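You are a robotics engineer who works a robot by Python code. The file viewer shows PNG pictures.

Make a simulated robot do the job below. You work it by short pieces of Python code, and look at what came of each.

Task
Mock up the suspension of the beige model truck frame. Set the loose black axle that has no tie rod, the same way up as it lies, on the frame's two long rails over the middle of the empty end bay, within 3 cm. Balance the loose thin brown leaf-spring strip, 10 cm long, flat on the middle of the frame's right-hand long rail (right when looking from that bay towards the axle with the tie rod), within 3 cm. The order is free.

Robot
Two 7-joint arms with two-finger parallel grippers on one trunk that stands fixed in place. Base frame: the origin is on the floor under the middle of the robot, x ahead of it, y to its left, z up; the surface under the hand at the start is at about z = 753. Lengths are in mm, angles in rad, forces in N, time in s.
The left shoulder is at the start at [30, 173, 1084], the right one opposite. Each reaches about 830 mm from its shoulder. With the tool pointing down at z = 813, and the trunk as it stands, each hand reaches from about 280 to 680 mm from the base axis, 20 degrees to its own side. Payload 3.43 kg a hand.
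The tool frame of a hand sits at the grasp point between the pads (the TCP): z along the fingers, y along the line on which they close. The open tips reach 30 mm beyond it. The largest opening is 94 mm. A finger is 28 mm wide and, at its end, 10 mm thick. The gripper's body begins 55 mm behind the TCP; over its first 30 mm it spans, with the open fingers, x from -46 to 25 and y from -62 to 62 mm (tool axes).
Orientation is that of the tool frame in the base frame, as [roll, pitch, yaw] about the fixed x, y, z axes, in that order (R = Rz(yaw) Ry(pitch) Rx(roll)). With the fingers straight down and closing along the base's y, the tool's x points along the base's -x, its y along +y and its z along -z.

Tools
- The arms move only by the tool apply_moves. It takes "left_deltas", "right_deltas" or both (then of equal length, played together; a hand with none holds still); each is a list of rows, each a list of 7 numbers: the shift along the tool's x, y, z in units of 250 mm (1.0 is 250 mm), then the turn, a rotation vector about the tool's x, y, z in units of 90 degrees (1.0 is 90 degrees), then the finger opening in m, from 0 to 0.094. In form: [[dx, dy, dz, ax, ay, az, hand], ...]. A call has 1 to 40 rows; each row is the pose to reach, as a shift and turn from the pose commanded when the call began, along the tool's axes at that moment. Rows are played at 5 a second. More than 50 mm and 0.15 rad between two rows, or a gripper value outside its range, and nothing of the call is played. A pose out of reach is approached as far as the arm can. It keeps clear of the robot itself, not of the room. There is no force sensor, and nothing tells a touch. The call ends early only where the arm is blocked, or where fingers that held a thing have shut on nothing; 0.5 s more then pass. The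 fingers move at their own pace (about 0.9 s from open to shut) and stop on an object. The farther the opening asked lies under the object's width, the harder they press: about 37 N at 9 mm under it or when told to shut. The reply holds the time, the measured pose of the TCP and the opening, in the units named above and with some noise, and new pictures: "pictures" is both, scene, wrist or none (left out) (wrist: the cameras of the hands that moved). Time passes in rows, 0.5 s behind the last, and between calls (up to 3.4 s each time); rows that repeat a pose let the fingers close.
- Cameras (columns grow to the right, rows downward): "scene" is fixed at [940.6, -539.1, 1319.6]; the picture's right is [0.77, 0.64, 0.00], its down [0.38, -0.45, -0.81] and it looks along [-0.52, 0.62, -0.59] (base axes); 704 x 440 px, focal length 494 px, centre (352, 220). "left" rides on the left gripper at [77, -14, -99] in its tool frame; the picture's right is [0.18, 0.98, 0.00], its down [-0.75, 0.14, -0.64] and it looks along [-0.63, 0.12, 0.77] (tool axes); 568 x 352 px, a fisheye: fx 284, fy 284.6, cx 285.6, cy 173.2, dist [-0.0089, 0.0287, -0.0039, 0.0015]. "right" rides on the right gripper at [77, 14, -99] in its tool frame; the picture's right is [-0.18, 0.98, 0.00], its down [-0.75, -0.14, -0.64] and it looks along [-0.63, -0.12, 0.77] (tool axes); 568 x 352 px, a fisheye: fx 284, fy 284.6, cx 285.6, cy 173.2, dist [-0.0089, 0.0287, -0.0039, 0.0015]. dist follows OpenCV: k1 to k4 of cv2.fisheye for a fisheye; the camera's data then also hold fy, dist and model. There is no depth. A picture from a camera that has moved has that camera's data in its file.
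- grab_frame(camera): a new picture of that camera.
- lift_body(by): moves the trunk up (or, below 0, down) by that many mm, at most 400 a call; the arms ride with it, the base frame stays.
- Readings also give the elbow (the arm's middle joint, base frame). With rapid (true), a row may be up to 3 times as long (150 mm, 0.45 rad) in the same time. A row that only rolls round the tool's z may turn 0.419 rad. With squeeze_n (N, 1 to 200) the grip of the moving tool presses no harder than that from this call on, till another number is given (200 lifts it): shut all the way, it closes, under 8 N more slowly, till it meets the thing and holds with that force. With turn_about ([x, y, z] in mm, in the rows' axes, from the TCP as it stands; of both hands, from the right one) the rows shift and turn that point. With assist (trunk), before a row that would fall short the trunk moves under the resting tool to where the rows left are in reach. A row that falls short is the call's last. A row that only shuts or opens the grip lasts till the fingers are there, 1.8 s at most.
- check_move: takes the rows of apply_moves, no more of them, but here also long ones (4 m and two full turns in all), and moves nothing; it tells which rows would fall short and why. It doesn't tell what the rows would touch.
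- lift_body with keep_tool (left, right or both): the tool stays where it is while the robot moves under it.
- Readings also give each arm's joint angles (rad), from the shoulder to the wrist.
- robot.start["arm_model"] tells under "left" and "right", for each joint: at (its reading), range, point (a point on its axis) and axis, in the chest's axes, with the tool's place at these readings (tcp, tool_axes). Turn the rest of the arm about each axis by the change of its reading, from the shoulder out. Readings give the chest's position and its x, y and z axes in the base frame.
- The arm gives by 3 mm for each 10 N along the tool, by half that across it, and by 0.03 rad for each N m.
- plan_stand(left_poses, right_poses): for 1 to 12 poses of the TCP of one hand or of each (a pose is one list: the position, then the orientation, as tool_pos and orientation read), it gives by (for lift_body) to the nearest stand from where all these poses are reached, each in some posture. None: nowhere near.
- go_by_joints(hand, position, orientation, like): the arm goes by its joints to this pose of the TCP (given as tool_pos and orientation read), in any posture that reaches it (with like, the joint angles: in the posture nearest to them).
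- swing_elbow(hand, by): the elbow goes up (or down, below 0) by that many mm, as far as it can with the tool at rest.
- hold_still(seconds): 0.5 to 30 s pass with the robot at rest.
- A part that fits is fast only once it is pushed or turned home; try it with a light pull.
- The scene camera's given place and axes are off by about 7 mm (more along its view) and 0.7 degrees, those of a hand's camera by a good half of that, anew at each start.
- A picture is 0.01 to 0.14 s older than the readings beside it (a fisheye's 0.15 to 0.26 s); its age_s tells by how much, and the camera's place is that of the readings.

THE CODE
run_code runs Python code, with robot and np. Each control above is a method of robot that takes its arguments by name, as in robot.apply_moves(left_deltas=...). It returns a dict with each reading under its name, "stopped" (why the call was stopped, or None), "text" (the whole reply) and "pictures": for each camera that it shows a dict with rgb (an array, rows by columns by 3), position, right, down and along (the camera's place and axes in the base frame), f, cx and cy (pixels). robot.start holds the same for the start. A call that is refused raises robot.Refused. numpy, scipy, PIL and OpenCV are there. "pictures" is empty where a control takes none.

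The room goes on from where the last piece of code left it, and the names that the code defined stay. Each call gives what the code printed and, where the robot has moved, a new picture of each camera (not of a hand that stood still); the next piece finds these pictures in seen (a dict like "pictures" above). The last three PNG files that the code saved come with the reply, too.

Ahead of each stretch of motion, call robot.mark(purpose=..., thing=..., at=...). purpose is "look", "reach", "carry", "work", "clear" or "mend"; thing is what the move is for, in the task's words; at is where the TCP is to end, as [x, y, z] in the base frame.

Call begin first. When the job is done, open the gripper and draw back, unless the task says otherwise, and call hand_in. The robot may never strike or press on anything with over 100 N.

Request:
begin()

```text
The code runs in /workdir/runs/start0.
time: 0.0
left_tool_pos: [482.9, 340.3, 1025.0]
left_orientation: [-3.141, 0.0, 3.14]
left_grip_width: 93.8
left_joint angles: [0.192, 0.466, -0.054, 1.489, -0.351, 1.126, -0.096]
left_elbow: [201.6, 300.5, 1328.1]
right_tool_pos: [447.4, -121.8, 1015.5]
right_orientation: [-3.141, 0.0, 3.141]
right_grip_width: 94.0
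right_joint angles: [-0.309, 0.466, -0.11, 1.792, -0.353, 0.99, 0.419]
right_elbow: [198.2, -219.1, 1355.6]
trunk travel left (down, up): [-201.0, 209.0]
chest position: [1.1, 0.4, 1085.1]
chest axes: [[1.0, 0.0, 0.0], [0.0, 1.0, 0.0], [0.0, 0.0, 1.0]]
at 0 s; pictures: scene, right, left
```

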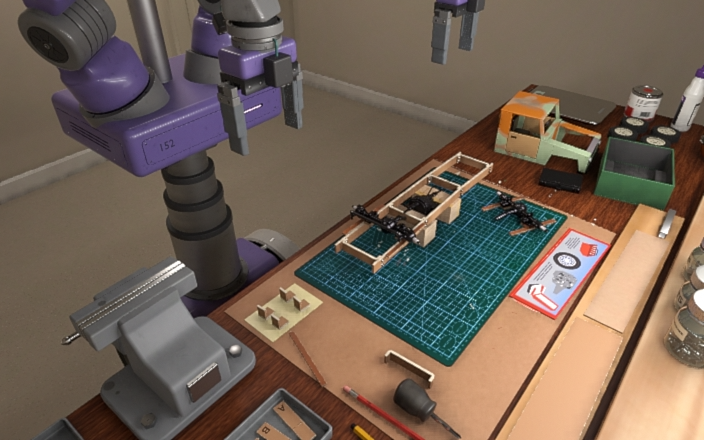

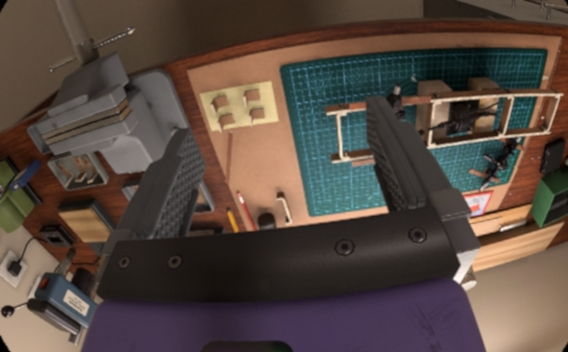

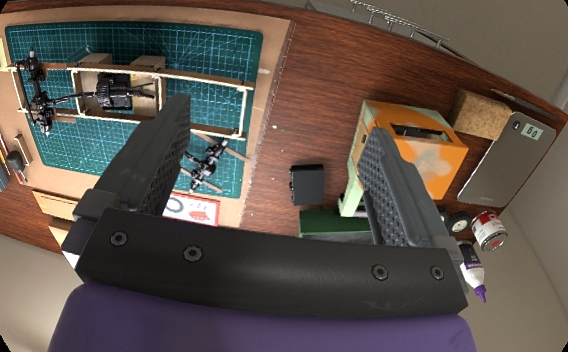

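```python
from PIL import Image
import cv2
S=robot.start
print(S.keys())
for k,p in S['pictures'].items():
    print(k,{a:(b if a!='rgb' else b.shape) for a,b in p.items()})
print(S['arm_model'])
def crop(p,box,s,name):
    im=Image.fromarray(p['rgb']).crop(box)
    im=im.resize((int(im.width*s),int(im.height*s)),Image.BICUBIC); im.save(name)
P=S['pictures']
crop(P['scene'],(320,130,600,300),5,'a.png')
crop(P['scene'],(220,260,480,440),5,'b.png')
crop(P['left'],(0,20,284,220),5,'c.png')
```

```text
dict_keys(['stopped', 'text', 'time', 'left_tool_pos', 'left_orientation', 'left_grip_width', 'left_joint angles', 'left_elbow', 'right_tool_pos', 'right_orientation', 'right_grip_width', 'right_joint angles', 'right_elbow', 'trunk travel left (down, up)', 'chest position', 'chest axes', 'pictures', 'arm_model'])
scene {'position': array([ 940.6, -539.1, 1319.6]), 'right': array([0.7699, 0.6382, 0.    ]), 'down': array([ 0.3757, -0.4532, -0.8084]), 'along': array([-0.5159,  0.6224, -0.5886]), 'f': 494.5, 'cx': 352.0, 'cy': 220.0, 'age_s': 0.055, 'rgb': (440, 704, 3)}
right {'position': array([ 371.9, -107.5, 1116.5]), 'right': array([ 0.1843,  0.9829, -0.001 ]), 'down': array([ 0.7534, -0.1406,  0.6424]), 'along': array([ 0.6312, -0.1192, -0.7664]), 'f': 284.0, 'cx': 285.6, 'cy': 173.2, 'fy': 284.6, 'dist': array([-0.0089,  0.0287, -0.0039,  0.0015]), 'model': 'fisheye', 'age_s': 0.222, 'rgb': (352, 568, 3)}
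left {'position': array([ 405.9,  322.9, 1125. ]), 'right': array([-0.1859,  0.9826, -0.0011]), 'down': array([0.7528, 0.1431, 0.6425]), 'along': array([ 0.6314,  0.1187, -0.7663]), 'f': 284.0, 'cx': 285.6, 'cy': 173.2, 'fy': 284.6, 'dist': array([-0.0089,  0.0287, -0.0039,  0.0015]), 'model': 'fisheye', 'age_s': 0.247, 'rgb': (352, 568, 3)}
{'left': {'at': [0.19199, 0.46618, -0.05341, 1.48894, -0.35116, 1.12609, -0.09599], 'range': [[-2.25147, 2.25147], [-1.46608, 2.05949], [-2.56563, 2.56563], [0.03491, 2.56563], [-2.86234, 2.86234], [-2.00713, 2.00713], [-3.00197, 3.00197]], 'point': [[30.0, 119.2, -148.5], [30.0, 173.4, 0.0], [72.7, 210.9, 78.3], [203.0, 300.1, 243.4], [301.7, 321.9, 232.5], [483.5, 339.4, 145.5], [483.5, 339.4, 75.5]], 'axis': [[0.0, 0.3429, 0.9394], [-0.1908, 0.9221, -0.3366], [-0.4413, -0.3869, -0.8097], [-0.2374, 0.9205, -0.3105], [-0.8986, -0.0866, 0.4301], [-0.096, 0.9954, 0.0], [-0.0001, 0.0, 1.0]], 'slides': [False, False, False, False, False, False, False], 'tcp': [483.5, 339.4, -59.5], 'tool_axes': [[-1.0, -0.0001, -0.0001], [-0.0001, 1.0, 0.0], [0.0001, 0.0, -1.0]]}, 'right': {'at': [-0.3091, 0.46653, -0.1103, 1.7921, -0.35238, 0.98978, 0.41905], 'range': [[-2.25147, 2.25147], [-1.46608, 2.05949], [-2.56563, 2.56563], [0.03491, 2.56563], [-2.86234, 2.86234], [-2.00713, 2.00713], [-3.00197, 3.00197]], 'point': [[30.0, -119.2, -148.5], [30.0, -173.4, 0.0], [71.4, -190.6, 85.7], [199.3, -219.8, 272.7], [293.7, -191.2, 248.3], [448.3, -122.4, 137.2], [448.3, -122.4, 67.2]], 'axis': [[0.0, 0.3429, -0.9394], [-0.3041, 0.8949, 0.3267], [0.4284, -0.1778, 0.8859], [-0.2087, 0.9345, 0.2884], [0.7637, 0.3399, -0.5489], [-0.4067, 0.9136, -0.0001], [0.0001, -0.0001, -1.0]], 'slides': [False, False, False, False, False, False, False], 'tcp': [448.3, -122.4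, -67.8], 'tool_axes': [[-1.0, 0.0001, -0.0001], [0.0001, 1.0, -0.0001], [0.0001, -0.0001, -1.0]]}}
at 0 s; pictures: a.png, b.png, c.png
```

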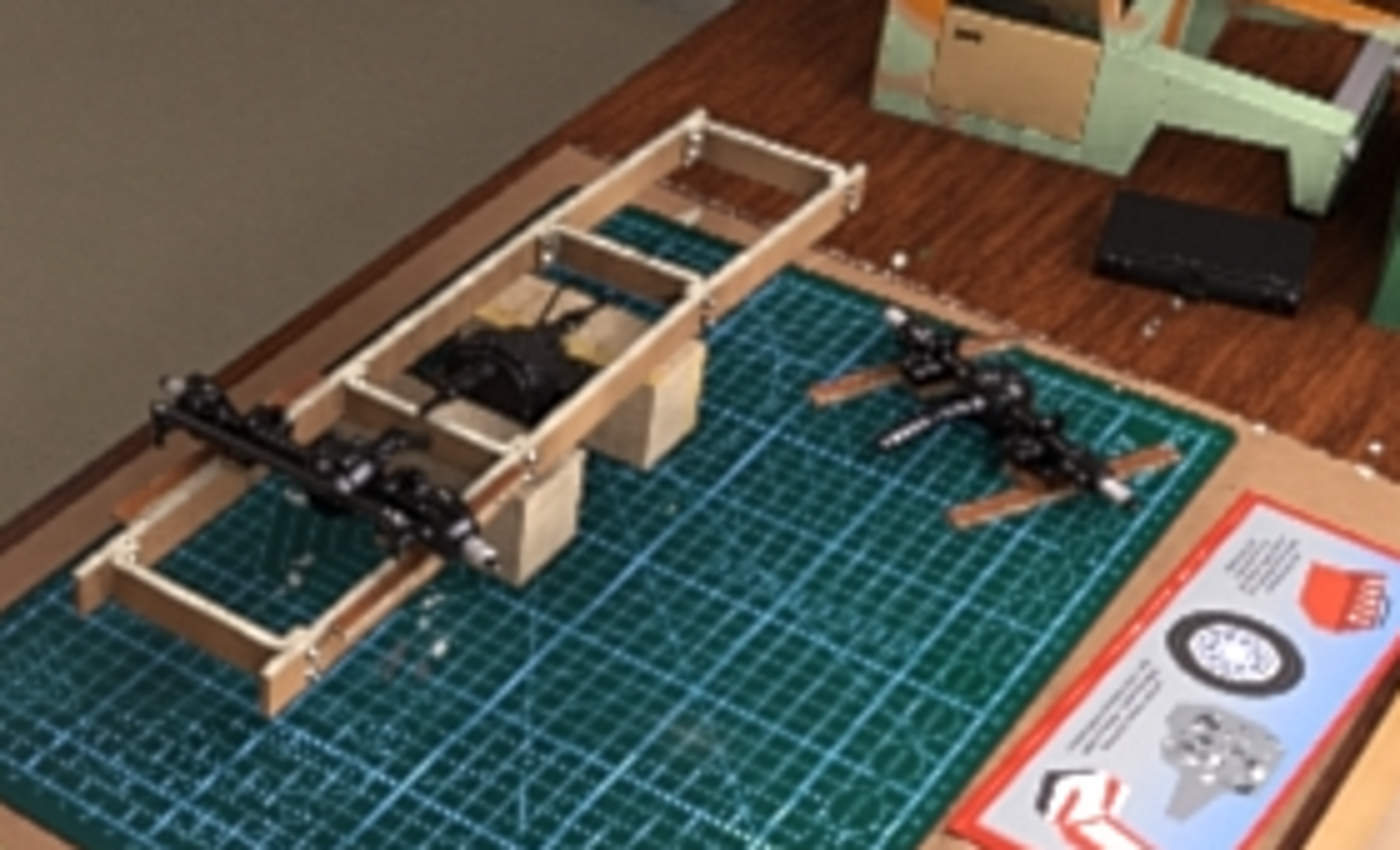

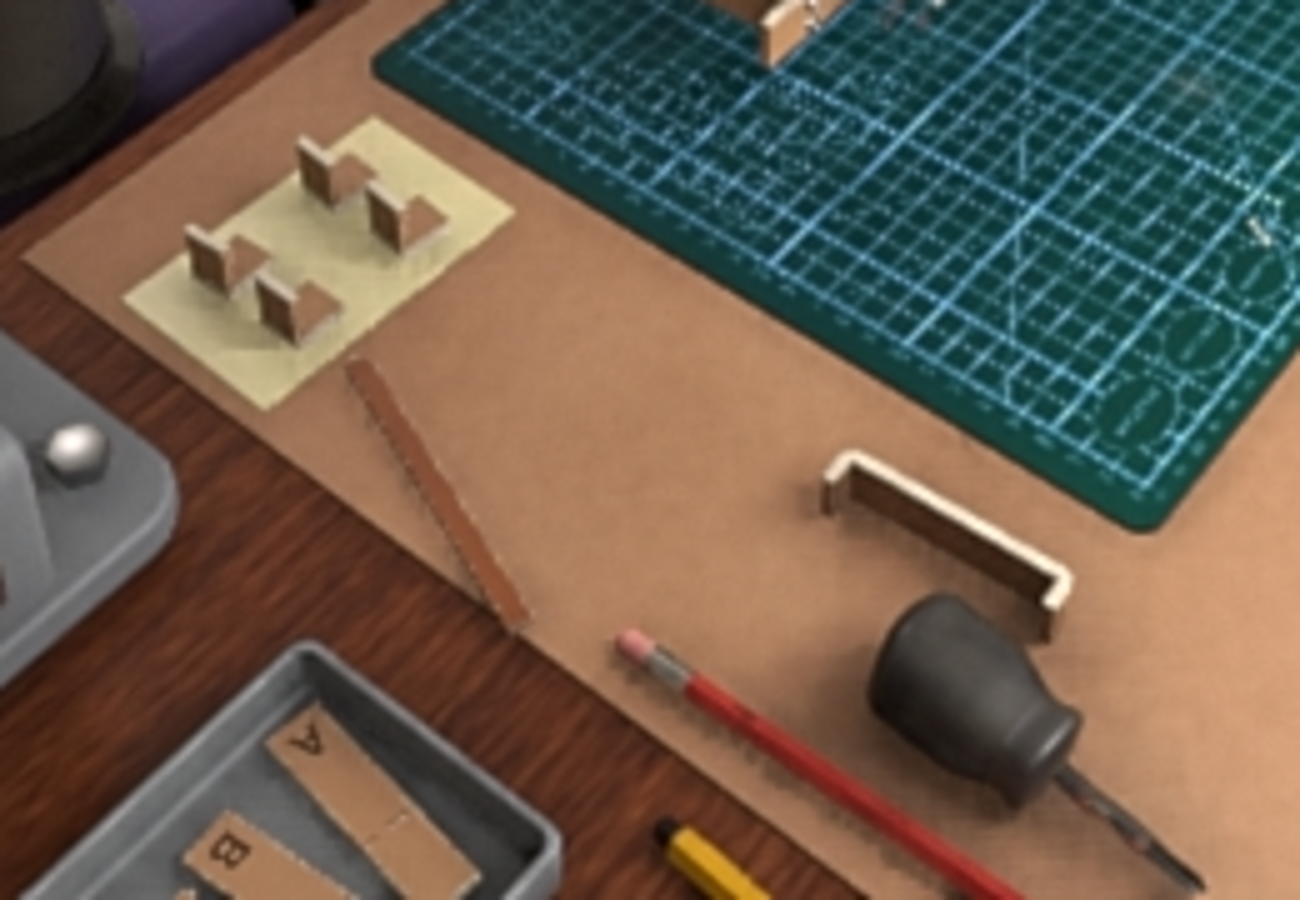

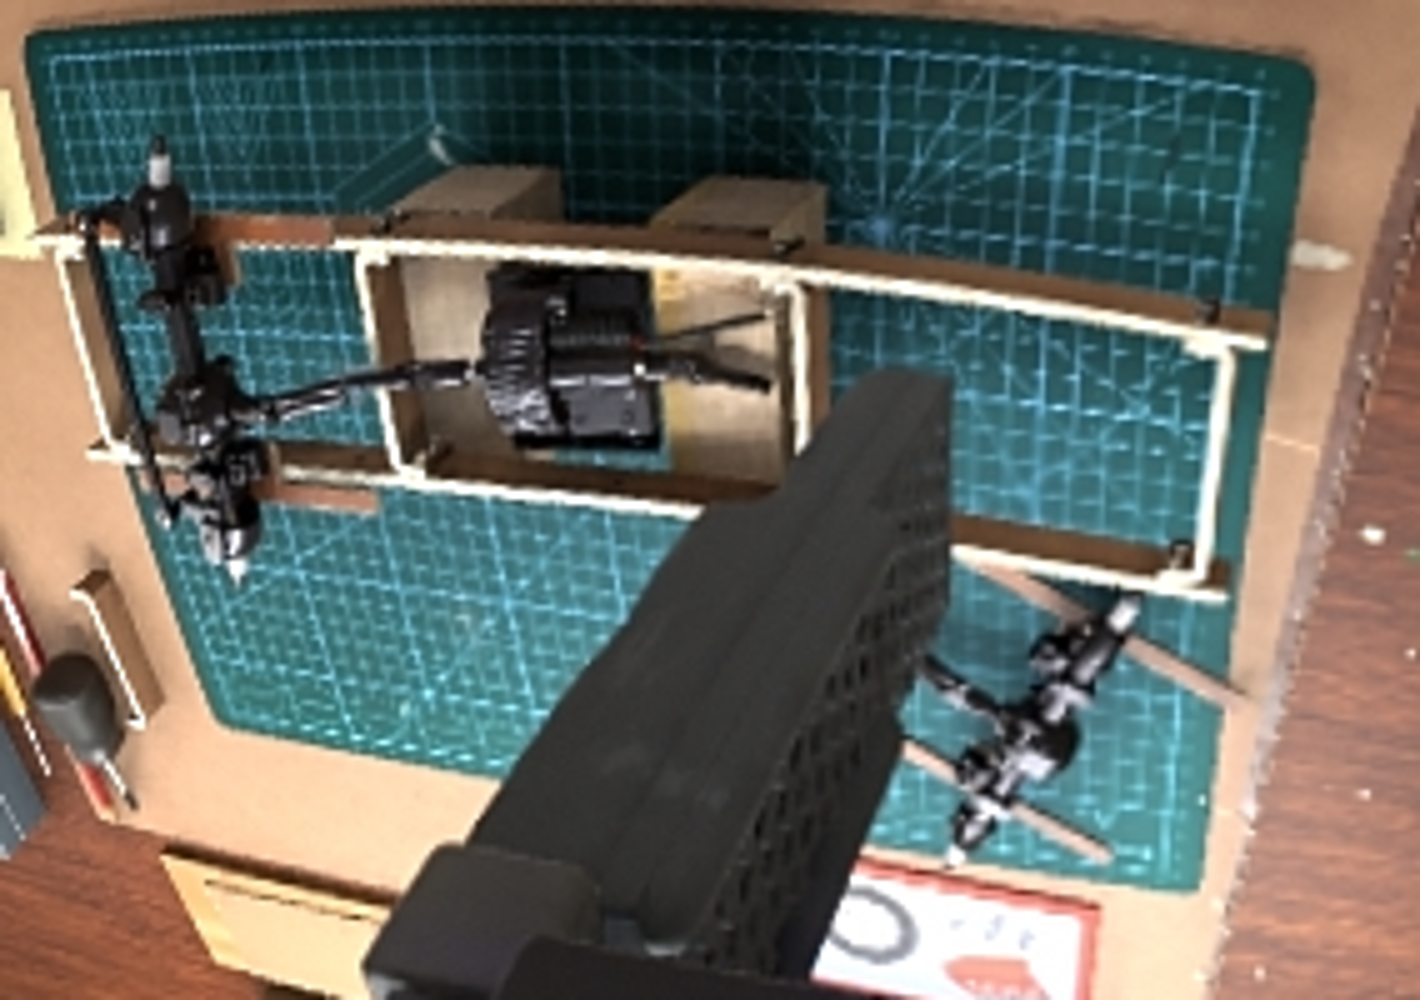

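```python
from scipy.spatial.transform import Rotation as Rot
from scipy.optimize import least_squares
def ray(p,u,v):
    if p.get('model')=='fisheye':
        K=np.array([[p['f'],0,p['cx']],[0,p['fy'],p['cy']],[0,0,1]])
        x=(u-p['cx'])/p['f']; y=(v-p['cy'])/p['fy']
        td=np.hypot(x,y); th=td
        k=p['dist']
        for _ in range(20):
            th=td/(1+k[0]*th**2+k[1]*th**4+k[2]*th**6+k[3]*th**8)
        s=np.sin(th)/max(td,1e-9)
        d=np.array([x*s,y*s,np.cos(th)])
    else:
        d=np.array([(u-p['cx'])/p['f'],(v-p['cy'])/p['f'],1.])
    d=d[0]*np.array(p['right'])+d[1]*np.array(p['down'])+d[2]*np.array(p['along'])
    return np.array(p['position'],float),d/np.linalg.norm(d)
def proj(p,X):
    X=np.asarray(X,float); D=X-p['position']
    x=D@p['right'];y=D@p['down'];z=D@p['along']
    if p.get('model')=='fisheye':
        r=np.hypot(x,y); th=np.arctan2(r,z); k=p['dist']
        td=th*(1+k[0]*th**2+k[1]*th**4+k[2]*th**6+k[3]*th**8)
        s=td/np.maximum(r,1e-9)
        return np.stack([p['cx']+p['f']*x*s,p['cy']+p['fy']*y*s],-1)
    return np.stack([p['cx']+p['f']*x/z,p['cy']+p['f']*y/z],-1)
def onz(p,u,v,z):
    o,d=ray(p,u,v); return o+d*(z-o[2])/d[2]
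def tri(obs):
    A=np.zeros((3,3));b=np.zeros(3);R=[]
    for p,u,v in obs:
        o,d=ray(p,u,v);M=np.eye(3)-np.outer(d,d);A+=M;b+=M@o;R.append((M,o))
    X=np.linalg.solve(A,b)
    return X.round(1),[round(float(np.linalg.norm(M@(X-o))),1) for M,o in R]
def avg(cam,n=6):
    ps=[robot.grab_frame(camera=cam) for _ in range(n)]
    ps=[q['pictures'][cam] for q in ps]
    p=dict(ps[-1]); p['rgb']=np.mean([q['rgb'].astype(float) for q in ps],0).round().astype(np.uint8)
    for k in ['position','right','down','along']: p[k]=np.mean([q[k] for q in ps],0)
    return p
def ortho(p,z,x0,x1,y0,y1,s,name=None,grid=20):
    # picture: columns = +y, rows = +x
    ys=np.arange(y0,y1,1/s); xs=np.arange(x0,x1,1/s)
    Y,X=np.meshgrid(ys,xs)
    uv=proj(p,np.stack([X,Y,np.full_like(X,z)],-1)).astype(np.float32)
    im=cv2.remap(p['rgb'],uv[...,0],uv[...,1],cv2.INTER_CUBIC)
    if grid:
        im=im.copy()
        for x in np.arange(np.ceil(x0/grid)*grid,x1,grid):
            r=int((x-x0)*s); cv2.line(im,(0,r),(12,r),(255,255,0),1); cv2.putText(im,str(int(x)),(14,r+4),0,0.4,(255,255,0),1)
            for y in np.arange(np.ceil(y0/grid)*grid,y1,grid):
                cv2.circle(im,(int((y-y0)*s),r),1,(255,255,0),-1)
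        for y in np.arange(np.ceil(y0/grid)*grid,y1,grid):
            c=int((y-y0)*s); cv2.line(im,(c,0),(c,12),(255,255,0),1); cv2.putText(im,str(int(y)),(c-12,24),0,0.4,(255,255,0),1)
    if name: Image.fromarray(im).save(name)
    return im
A0={c:avg(c) for c in ['scene','left','right']}
crop(A0['right'],(284,40,568,220),5,'a.png')
crop(A0['right'],(160,60,340,240),6,'b.png')
crop(A0['scene'],(470,180,570,250),12,'c.png')
```

```text
at 0 s; pictures: a.png, b.png, c.png
```

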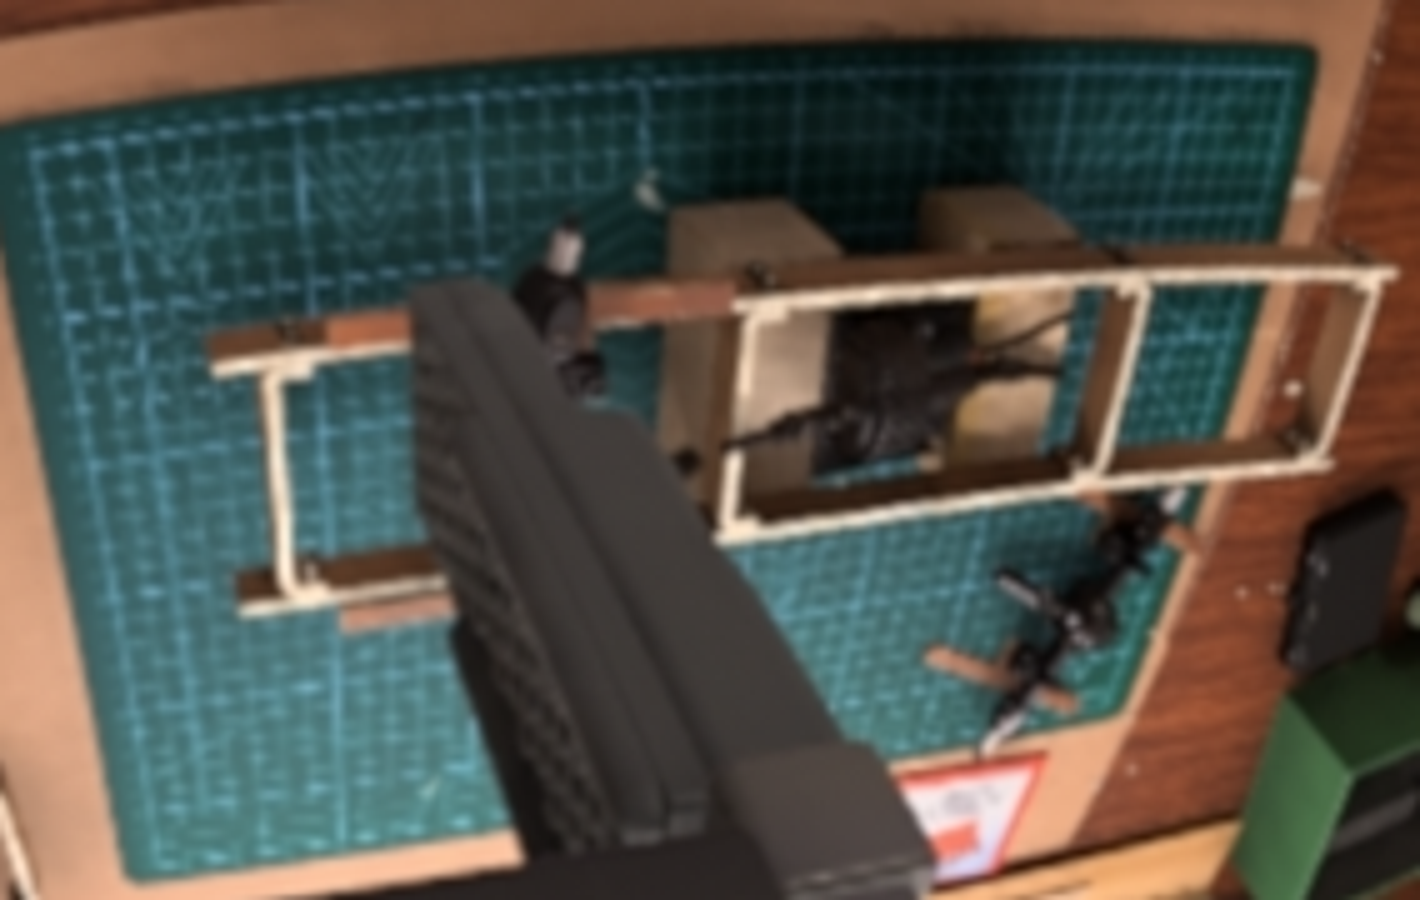

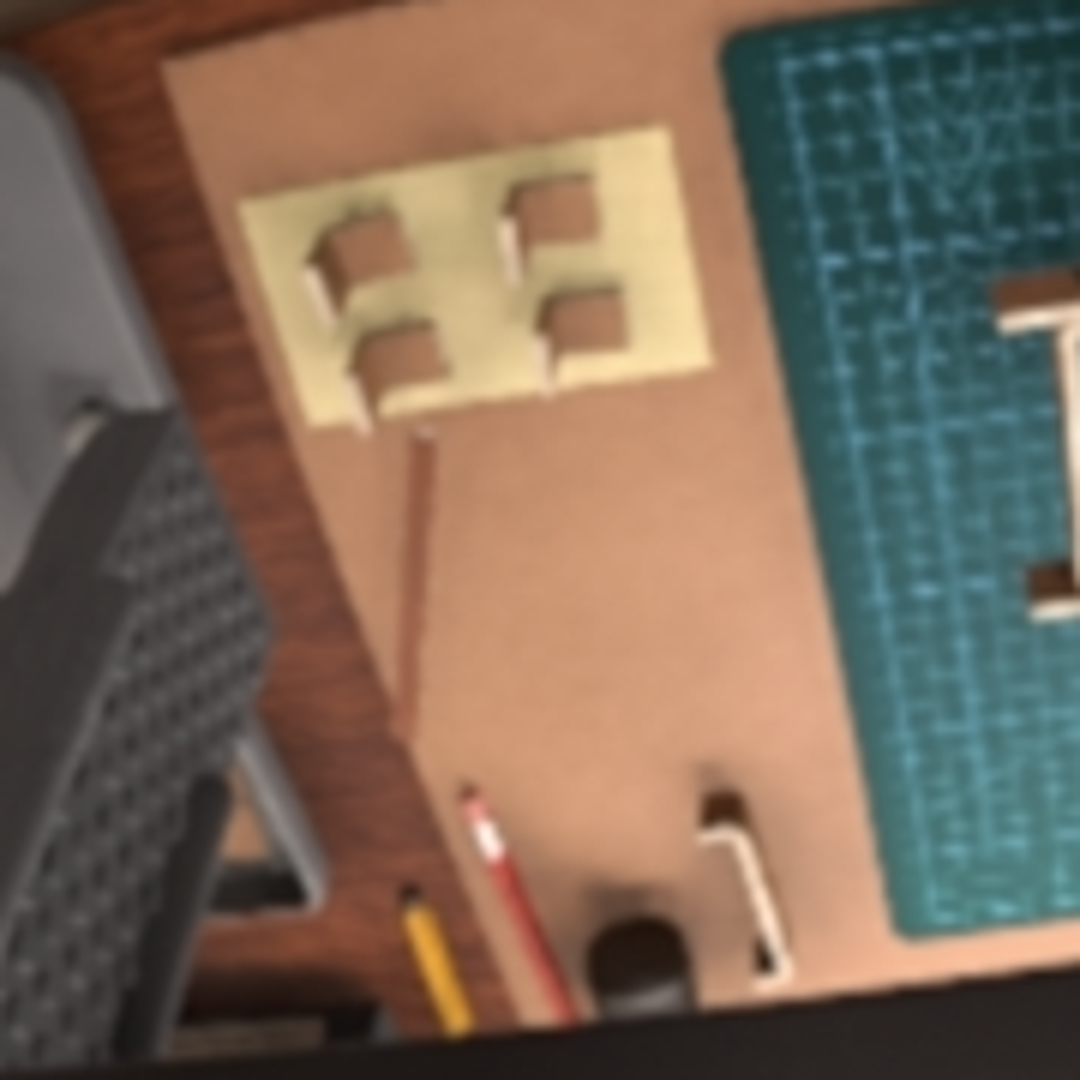

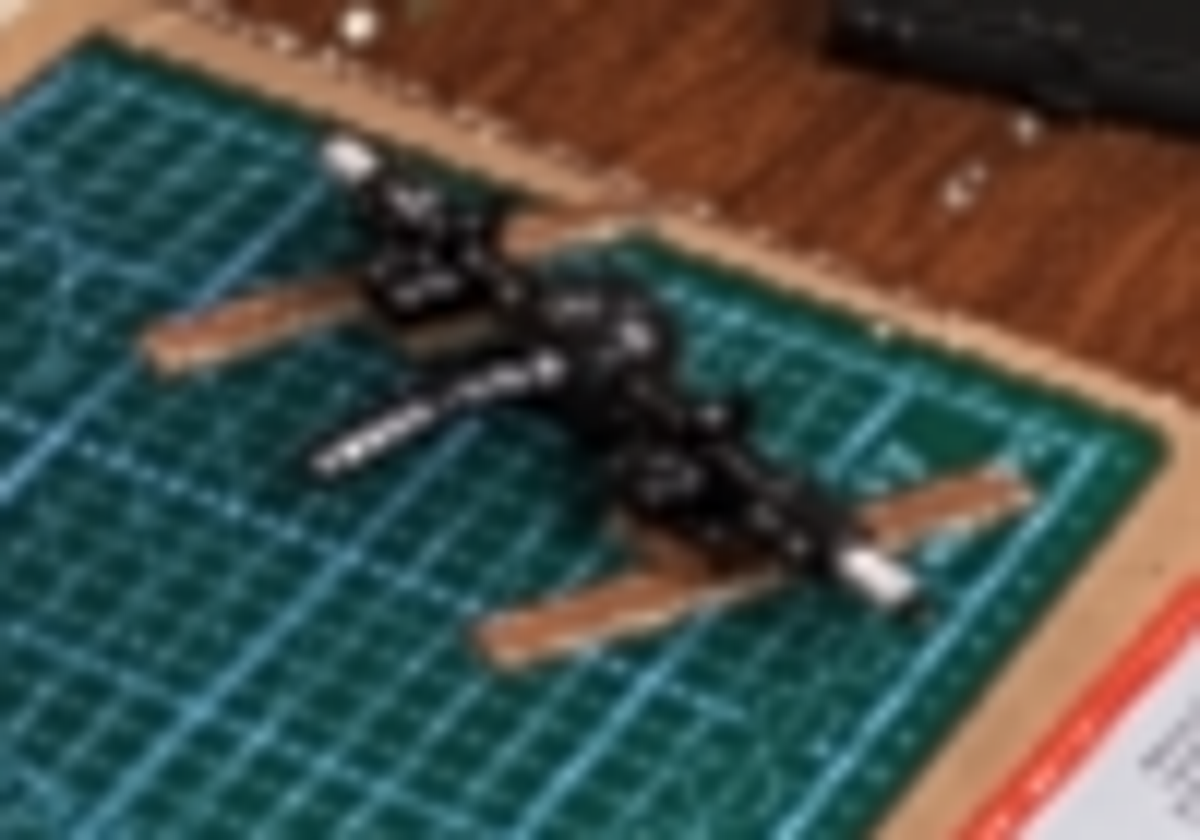

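```python
Sc,L,R=A0['scene'],A0['left'],A0['right']
def cp(box,s): return lambda x,y:(box[0]+x/s-0.5,box[1]+y/s-0.5)
sa=cp((320,130),5);sb=cp((220,260),5);lc=cp((0,20),5);ra=cp((284,40),5);rb=cp((160,60),6);sc=cp((470,180),12)
pts={'near+':dict(s=sa(700,112),l=lc(1268,343),r=ra(1395,272)),
'far+':dict(s=sa(861,168),l=lc(1226,597),r=ra(1332,464)),
'near-':dict(s=sa(78,573),l=lc(30,238),r=ra(214,371)),
'far-':dict(s=sa(268,672),l=lc(90,455),r=ra(241,611)),
'm-+':dict(s=sa(625,203),l=lc(1314,60),r=ra(1318,43)),
'm++':dict(s=sa(1240,430),l=lc(1200,894),r=ra(1125,712)),
'm--':dict(s=sb(366,68),l=lc(24,33),r=rb(717,30)),
'm+-':dict(s=sb(1150,542),l=lc(217,727),r=ra(128,887)),
'ax0':dict(s=sc(348,160),l=lc(1125,613),r=ra(1173,500)),
'ax1':dict(s=sc(878,578),l=lc(957,856),r=ra(992,742)),
'sp1a':dict(s=sc(485,650),r=ra(926,655)),
'sp1b':dict(s=sc(1020,482),l=lc(1110,855),r=ra(1078,706)),
'sp0b':dict(s=sc(645,205),l=lc(1247,703),r=ra(1198,546)),
'st0':dict(s=sb(357,363),r=rb(424,432)),
'st1':dict(s=sb(520,626),r=rb(402,740)),
'y0':dict(s=sb(376,116),r=rb(668,124)),
'y1':dict(s=sb(516,210),r=rb(714,364)),
'y2':dict(s=sb(267,410),r=rb(308,429)),
'y3':dict(s=sb(122,298),r=rb(239,202)),
'crumb':dict(s=sc(357,22),l=lc(1373,534),r=ra(1293,388)),
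}
C={'s':Sc,'l':L,'r':R}
for k,o in pts.items():
    print(k,tri([(C[c],*uv) for c,uv in o.items()]), tri([(C[c],*uv) for c,uv in o.items() if c!='s']) if len(o)==3 else '', [(c,onz(C[c],*uv,755)[:2].round(1)) for c,uv in o.items()])
```

```text
near+ (array([536. , 303.8, 823.6]), [8.9, 6.0, 11.0]) (array([545. , 308.9, 807.2]), [0.7, 0.7]) [('s', array([467.1, 435.1])), ('l', array([567. , 306.7])), ('r', array([575.1, 379.6]))]
far+ (array([607.6, 302.8, 823.9]), [8.0, 5.1, 10.3]) (array([618.2, 307.2, 809. ]), [0.2, 0.2]) [('s', array([551.4, 434.8])), ('l', array([654.2, 304.5])), ('r', array([661.9, 380.2]))]
near- (array([531.9, -85. , 822.1]), [5.0, 5.9, 4.9]) (array([537.3, -89. , 812.9]), [1.4, 1.4]) [('s', array([469.6, -19. ])), ('l', array([ 559.8, -164.2])), ('r', array([570.7, -85.6]))]
far- (array([606.5, -84.6, 822. ]), [4.5, 5.3, 5.2]) (array([613.3, -89.3, 812.9]), [0.1, 0.1]) [('s', array([556.1, -18.1])), ('l', array([ 651.7, -165.6])), ('r', array([659.5, -85.8]))]
m-+ (array([488.7, 309.9, 760.5]), [12.4, 5.7, 8.5]) (array([486.8, 306.8, 751.7]), [1.4, 1.4]) [('s', array([484.3, 337.8])), ('l', array([484.6, 307.1])), ('r', array([487.2, 303.3]))]
m++ (array([770.8, 304.1, 769.7]), [7.2, 3.9, 9.7]) (array([784.3, 307.4, 755.2]), [1.4, 1.4]) [('s', array([762.1, 339.6])), ('l', array([786.5, 307.3])), ('r', array([782.4, 306.6]))]
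m-- (array([ 480.7, -134. ,  766.6]), [3.9, 4.6, 3.5]) (array([ 484.1, -137.7,  758.4]), [0.9, 0.9]) [('s', array([ 465.9, -123.5])), ('l', array([ 483.9, -141.5])), ('r', array([ 486.1, -138.1]))]
m+- (array([ 774.1, -134.5,  766.8]), [2.7, 2.6, 4.1]) (array([ 780.5, -139. ,  760.4]), [0.5, 0.5]) [('s', array([ 769.4, -122.5])), ('l', array([ 786.8, -146.4])), ('r', array([ 785.8, -139.4]))]
ax0 (array([645.2, 271.1, 784.4]), [8.1, 5.9, 11.0]) (array([657.7, 274.6, 767.5]), [0.6, 0.6]) [('s', array([620.6, 328.6])), ('l', array([665.7, 273. ])), ('r', array([668.7, 288.6]))]
ax1 (array([755.4, 217.8, 783.8]), [6.9, 4.8, 9.5]) (array([768.7, 218.8, 770.1]), [1.1, 1.1]) [('s', array([740.3, 270. ])), ('l', array([785.8, 214.1])), ('r', array([784.3, 232.4]))]
sp1a (array([710.9, 171.7, 778.1]), [6.5, 6.5])  [('s', array([700.6, 212.9])), ('r', array([727.3, 182.2]))]
sp1b (array([757.7, 271. , 771.8]), [7.7, 4.0, 9.7]) (array([770.4, 273.1, 757.3]), [0.3, 0.3]) [('s', array([747.7, 309.7])), ('l', array([773.1, 272.7])), ('r', array([772.5, 275.4]))]
sp0b (array([681.6, 310.2, 771. ]), [8.1, 5.7, 11.4]) (array([696.2, 315.5, 752.6]), [0.1, 0.1]) [('s', array([666.6, 348.2])), ('l', array([694.4, 315.6])), ('r', array([694. , 312.7]))]
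st0 (array([ 565.8, -225.4,  769.8]), [0.4, 0.4])  [('s', array([ 555.9, -216.7])), ('r', array([ 573.9, -230.8]))]
st1 (array([ 661. , -261.3,  769.5]), [1.1, 1.1])  [('s', array([ 654.2, -253. ])), ('r', array([ 672.2, -268.7]))]
y0 (array([ 499.5, -150.8,  772.9]), [0.2, 0.2])  [('s', array([ 485.2, -138. ])), ('r', array([ 506.1, -153.2]))]
y1 (array([ 560.8, -152.6,  771.3]), [0.8, 0.8])  [('s', array([ 549.8, -140.3])), ('r', array([ 569.2, -155.4]))]
y2 (array([ 558.7, -253.6,  769.9]), [0.1, 0.1])  [('s', array([ 548.5, -245.8])), ('r', array([ 566.7, -260. ]))]
y3 (array([ 496.2, -251.2,  770.5]), [1.5, 1.5])  [('s', array([ 482.6, -244.2])), ('r', array([ 502.7, -256.3]))]
crumb (array([615.9, 340.1, 766.8]), [8.0, 5.2, 11.0]) (array([627.5, 346.5, 748.4]), [0.0, 0.0]) [('s', array([601. , 372.1])), ('l', array([623.6, 346.1])), ('r', array([622.9, 338.3]))]
at 0 s; pictures: none, as the robot has not moved
```

```python
g=[robot.grab_frame(camera='left') for _ in range(5)]
print(g[0].keys()); print(g[0]['text'])
for q in g: print(q['pictures']['left']['position'],q['pictures']['left']['along'])
def corr(p,c):
    # c: shift (3) and rotation vector (3) in the camera's own axes
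    M=np.stack([p['right'],p['down'],p['along']],1)
    U,_,Vt=np.linalg.svd(M); M=U@Vt
    q=dict(p); q['position']=p['position']+M@c[:3]
    M2=M@Rot.from_rotvec(c[3:6]).as_matrix()
    q['right'],q['down'],q['along']=M2.T
    return q
names=list(pts)
X0=np.array([tri([(C[c],*uv) for c,uv in pts[k].items()])[0] for k in names])
def res(v):
    cs={c:corr(C[c],v[6*i:6*i+6]) for i,c in enumerate('slr')}
    zm,zr,zy=v[18:21]
    X=v[21:].reshape(-1,3); r=[]
    for k,x in zip(names,X):
        for c,uv in pts[k].items(): r+=list((proj(cs[c],x)-uv)/0.6)
        if k[0]=='m': r.append((x[2]-zm)/0.2)
        if k[:3] in('nea','far'): r.append((x[2]-zr)/0.5)
        if k[0]=='y': r.append((x[2]-zy)/0.2)
    r+=list(v[0:3]/np.array([6,6,10]))+list(v[3:6]/0.012)
    for i in (6,12): r+=list(v[i:i+3]/3)+list(v[i+3:i+6]/0.006)
    r+=[(zy-754)/2,(zm-zy-2)/1]
    return np.array(r)
s=least_squares(res,np.r_[np.zeros(18),756,810,754,X0.ravel()],x_scale='jac',loss='soft_l1')
v=s.x; print(v[:18].reshape(3,6).round(4),v[18:21],s.cost)
for k,x in zip(names,v[21:].reshape(-1,3)): print(k,x.round(1))
CAL={'scene':v[0:6],'left':v[6:12],'right':v[12:18]}
B0={c:corr(A0[c],CAL[c]) for c in A0}
ims=[ortho(B0[c],v[19],490,670,-110,330,3) for c in B0]
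Image.fromarray(np.vstack(ims)).save('a.png')
ims=[ortho(B0[c],770,630,800,160,330,4) for c in B0]
Image.fromarray(np.hstack(ims)).save('b.png')
```

```text
dict_keys(['stopped', 'text', 'taken', 'pictures'])
taken
[ 405.9  322.9 1125. ] [ 0.6314  0.1187 -0.7663]
[ 405.9  322.9 1125. ] [ 0.6314  0.1187 -0.7663]
[ 405.9  322.9 1125. ] [ 0.6314  0.1187 -0.7663]
[ 405.9  322.9 1125. ] [ 0.6314  0.1187 -0.7663]
[ 405.9  322.9 1125. ] [ 0.6314  0.1187 -0.7663]
[[ 2.37720e+00  1.11145e+01 -5.34770e+00 -5.40000e-03  3.70000e-03
   9.80000e-03]
 [-8.29700e-01 -2.82000e-01  2.01240e+00  2.80000e-03  3.60000e-03
  -8.00000e-04]
 [ 7.45700e-01 -1.25330e+00 -3.26700e+00  8.00000e-04  1.60000e-03
   1.10000e-03]] [755.47515696 811.59317289 754.61748764] 32.61110476212136
near+ [541.5 309.4 811.6]
far+ [614.8 308.1 811.7]
near- [537.1 -86.8 811.6]
far- [613.2 -86.8 811.5]
m-+ [484.9 307.6 755.4]
m++ [781.9 309.4 755.5]
m-- [ 484.2 -136.5  755.5]
m+- [ 783.9 -138.8  755.5]
ax0 [652.9 275.8 771.5]
ax1 [765.3 220.9 771.4]
sp1a [722.  182.5 759.5]
sp1b [767.9 275.3 758.7]
sp0b [690.4 316.  757.5]
st0 [ 572.  -229.1  754.6]
st1 [ 669.4 -266.4  756.2]
y0 [ 503.7 -151.3  754.6]
y1 [ 567.2 -153.7  754.6]
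y2 [ 564.5 -258.   754.6]
y3 [ 499.9 -255.2  754.6]
crumb [623.4 346.7 752.8]
at 0 s; pictures: a.png
```

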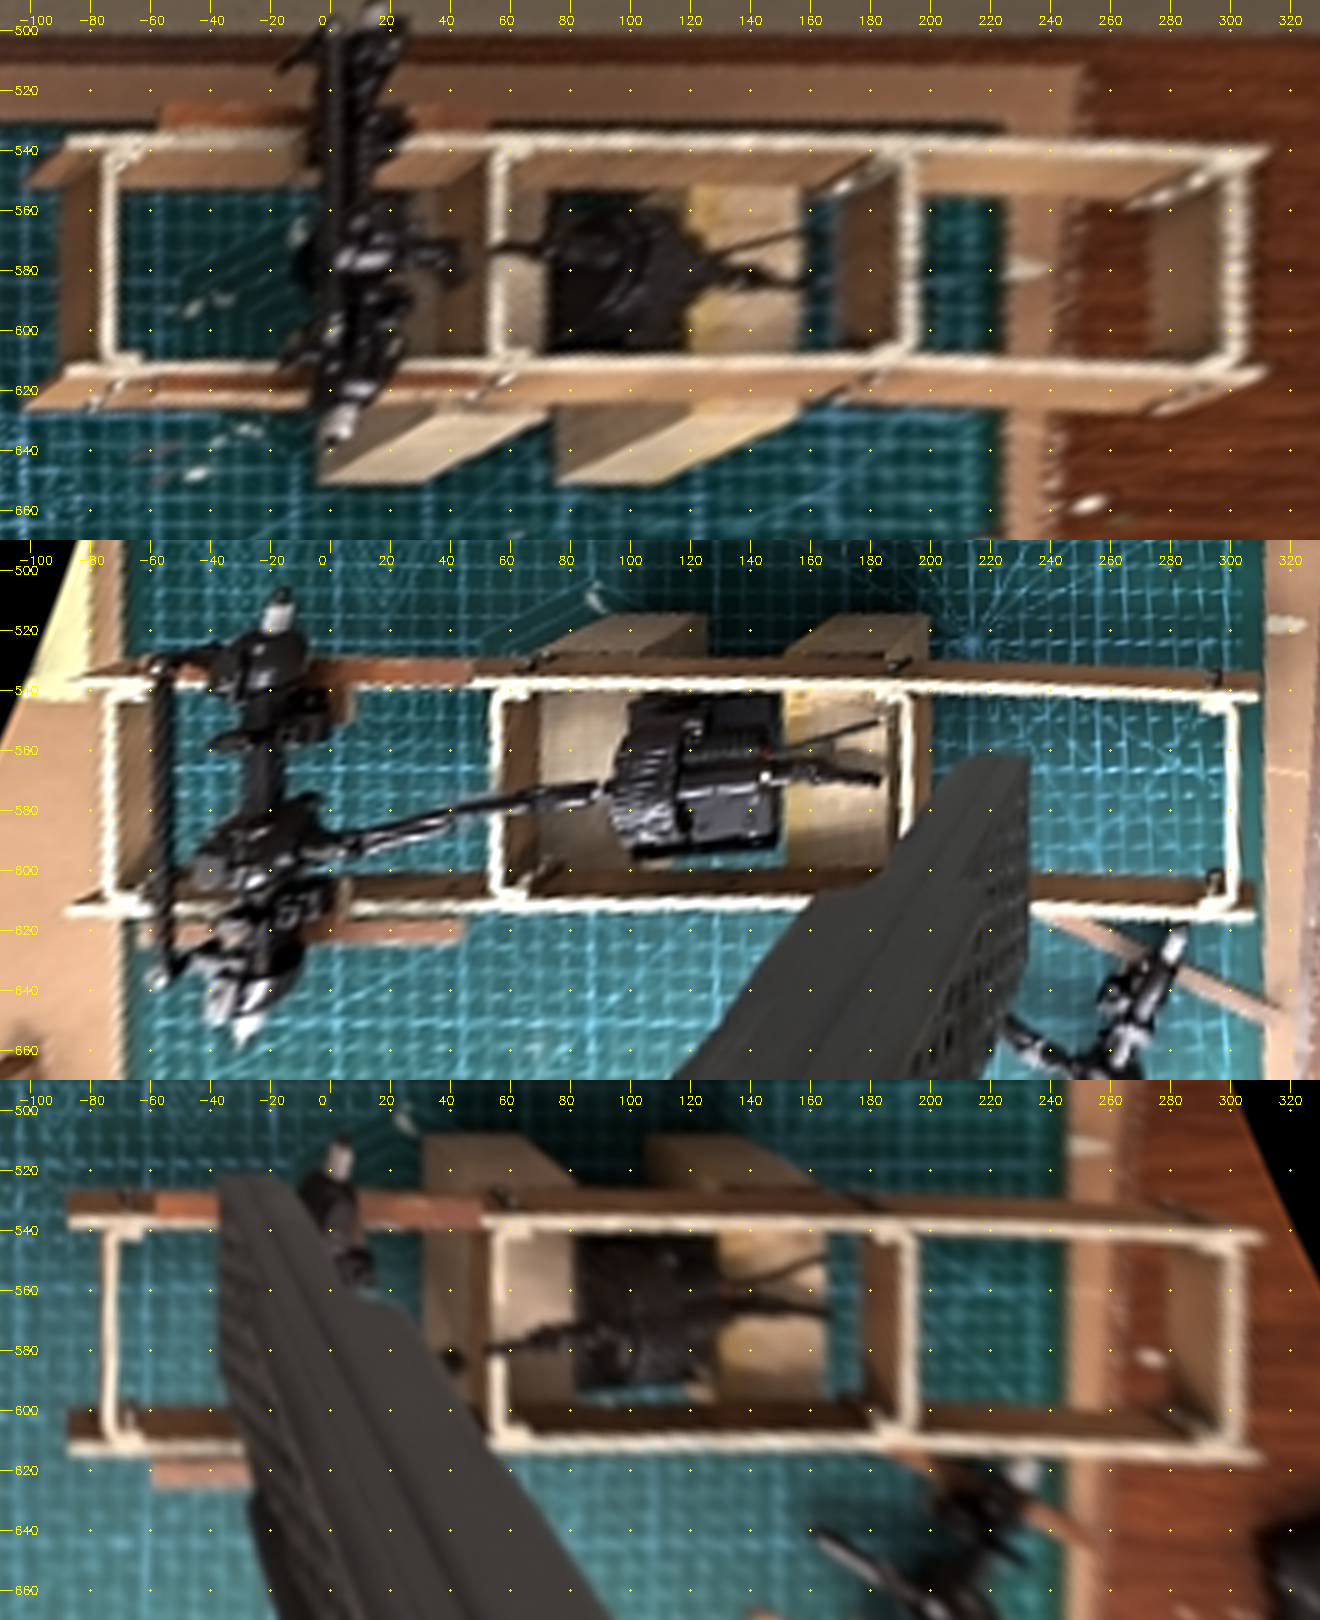

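```python
ims=[ortho(B0[c],770,640,790,170,330,3) for c in B0]
Image.fromarray(np.hstack(ims)).save('b.png')
crop(A0['left'],(165,120,265,205),12,'a.png')
def Rtool(head,tilt=0,side=0):
    # head: heading of the hand's forward (-x tool); tilt: fingers lean forward
    R0=np.array([[-1,0,0],[0,1,0],[0,0,-1.]])
    return Rot.from_euler('z',head,degrees=True).as_matrix()@Rot.from_euler('x',side,degrees=True).as_matrix()@Rot.from_euler('y',-tilt,degrees=True).as_matrix()@R0
def rpy(Rm): return Rot.from_matrix(Rm).as_euler('xyz')
for t in (0,10,15,20,25,30,35):
    Rm=Rtool(-26,t)
    pos=np.array([709,248,765])-Rm[:,2]*30
    r=robot.plan_stand(left_poses=[list(pos)+list(rpy(Rm))])
    print(t,Rm[:,2].round(2),r['text'])
for t in (0,5,10,15):
    Rm=Rtool(-21,t)
    pos=np.array([621,-248,755])-Rm[:,2]*30
    r=robot.plan_stand(right_poses=[list(pos)+list(rpy(Rm))])
    print(t,r['text'])
for h in (90,-90):
    Rm=Rtool(h,0)
    r=robot.plan_stand(right_poses=[[537,111,842]+list(rpy(Rm))])
    print(h,r['text'])
```

```text
0 [ 0.  0. -1.] by: None
10 [ 0.16 -0.08 -0.98] by: None
15 [ 0.23 -0.11 -0.97] by: None
20 [ 0.31 -0.15 -0.94] by: None
25 [ 0.38 -0.19 -0.91] by: None
30 [ 0.45 -0.22 -0.87] by: -100.0
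35 [ 0.52 -0.25 -0.82] by: -100.0
0 by: None
5 by: -100.0
10 by: -100.0
15 by: -100.0
90 by: 0.0
-90 by: 0.0
at 0 s; pictures: scene, b.png, a.png
```

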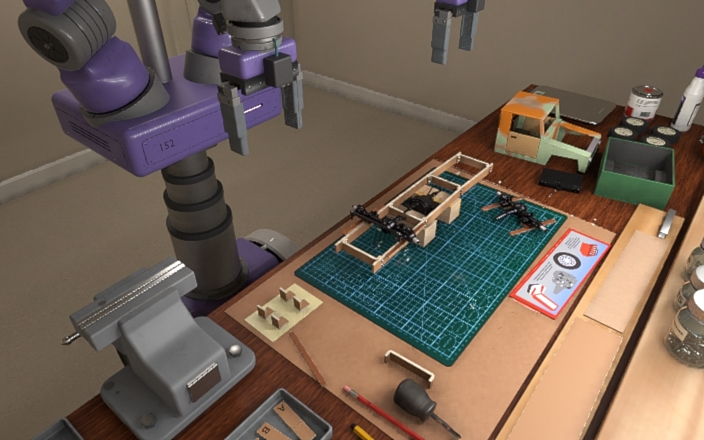

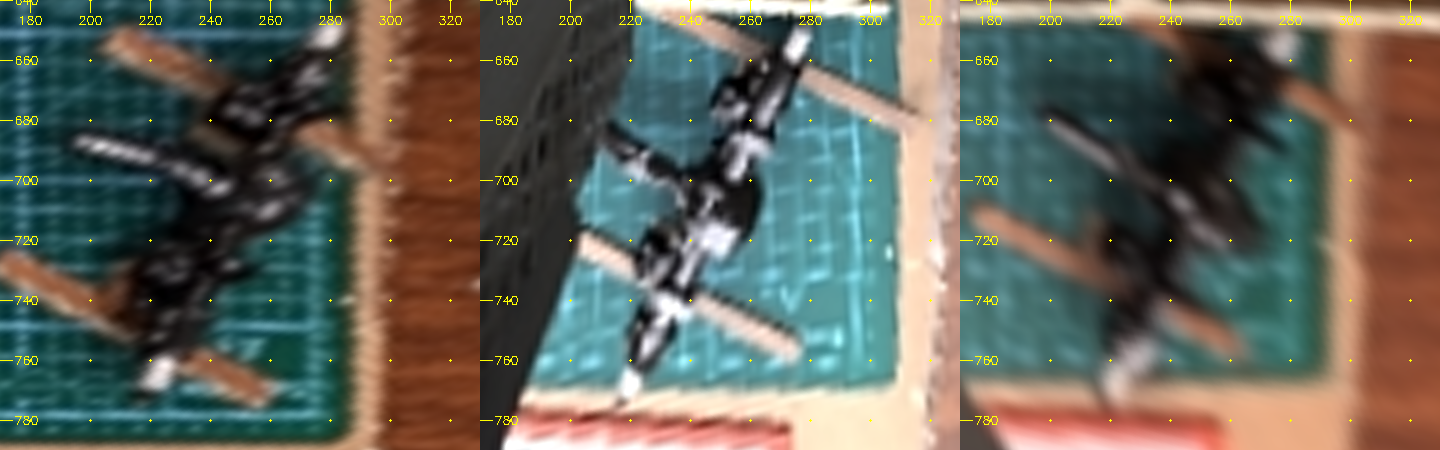

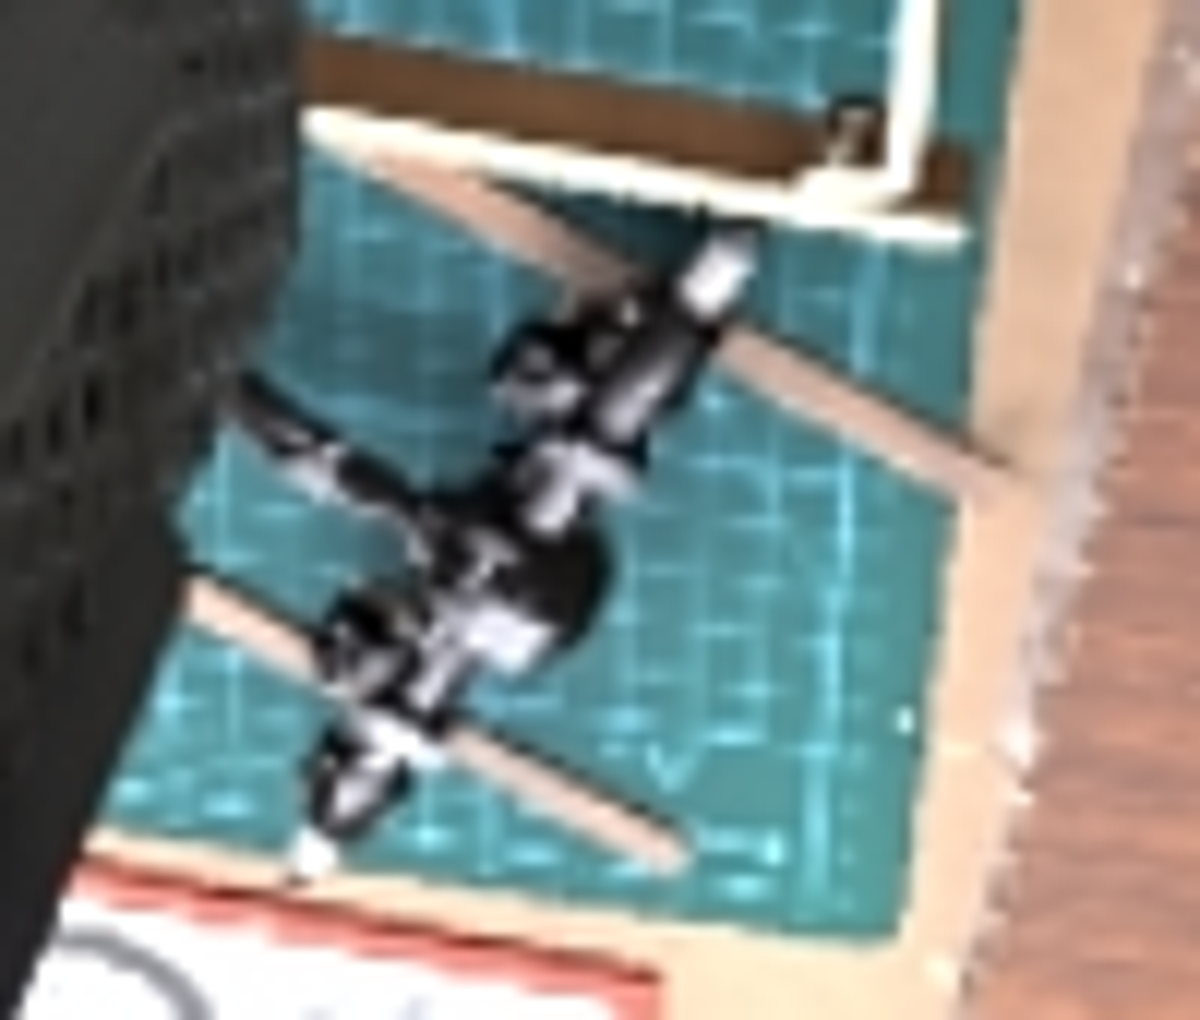

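```python
AM=S['arm_model']
def fk(hand,q,chest=np.array([0,0,1084.5]),full=False):
    m=AM[hand]; Rm=np.eye(3); t=np.zeros(3); P=[]
    for i in range(7):
        a=np.array(m['axis'][i]); a/=np.linalg.norm(a); p=np.array(m['point'][i])
        P.append(Rm@p+t+chest)
        Ri=Rot.from_rotvec(a*(q[i]-m['at'][i])).as_matrix()
        t=Rm@(p-Ri@p)+t; Rm=Rm@Ri
    pos=Rm@np.array(m['tcp'])+t+chest; Ro=Rm@np.array(m['tool_axes']).T
    return (pos,Ro,P) if full else (pos,Ro)
for e in (0.035,0.1,0.2,0.3,0.4,0.5,0.6,0.7,0.8,0.9,1.0):
    q=np.array(AM['left']['at']); q[3]=e
    _,_,Pp=fk('left',q,full=True); print(e,np.linalg.norm(Pp[5]-Pp[1]).round(1))
crop(A0['scene'],(200,40,320,170),8,'a.png')
crop(A0['scene'],(415,0,495,75),12,'b.png')
crop(A0['left'],(90,80,470,260),3.5,'c.png')
for s_ in (20,30,35,40,45,50):
    pos=np.array([572,-229,785])+s_*np.array([.934,-.358,0])
    print(s_,robot.plan_stand(right_poses=[list(pos)+list(rpy(Rtool(-21,0)))])['text'])
```

```text
0.035 621.2
0.1 622.8
0.2 624.0
0.3 623.7
0.4 621.8
0.5 618.3
0.6 613.3
0.7 606.8
0.8 598.8
0.9 589.3
1.0 578.3
20 by: -100.0
30 by: -100.0
35 by: -100.0
40 by: -100.0
45 by: -100.0
50 by: None
at 0 s; pictures: scene, a.png, b.png, c.png
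```

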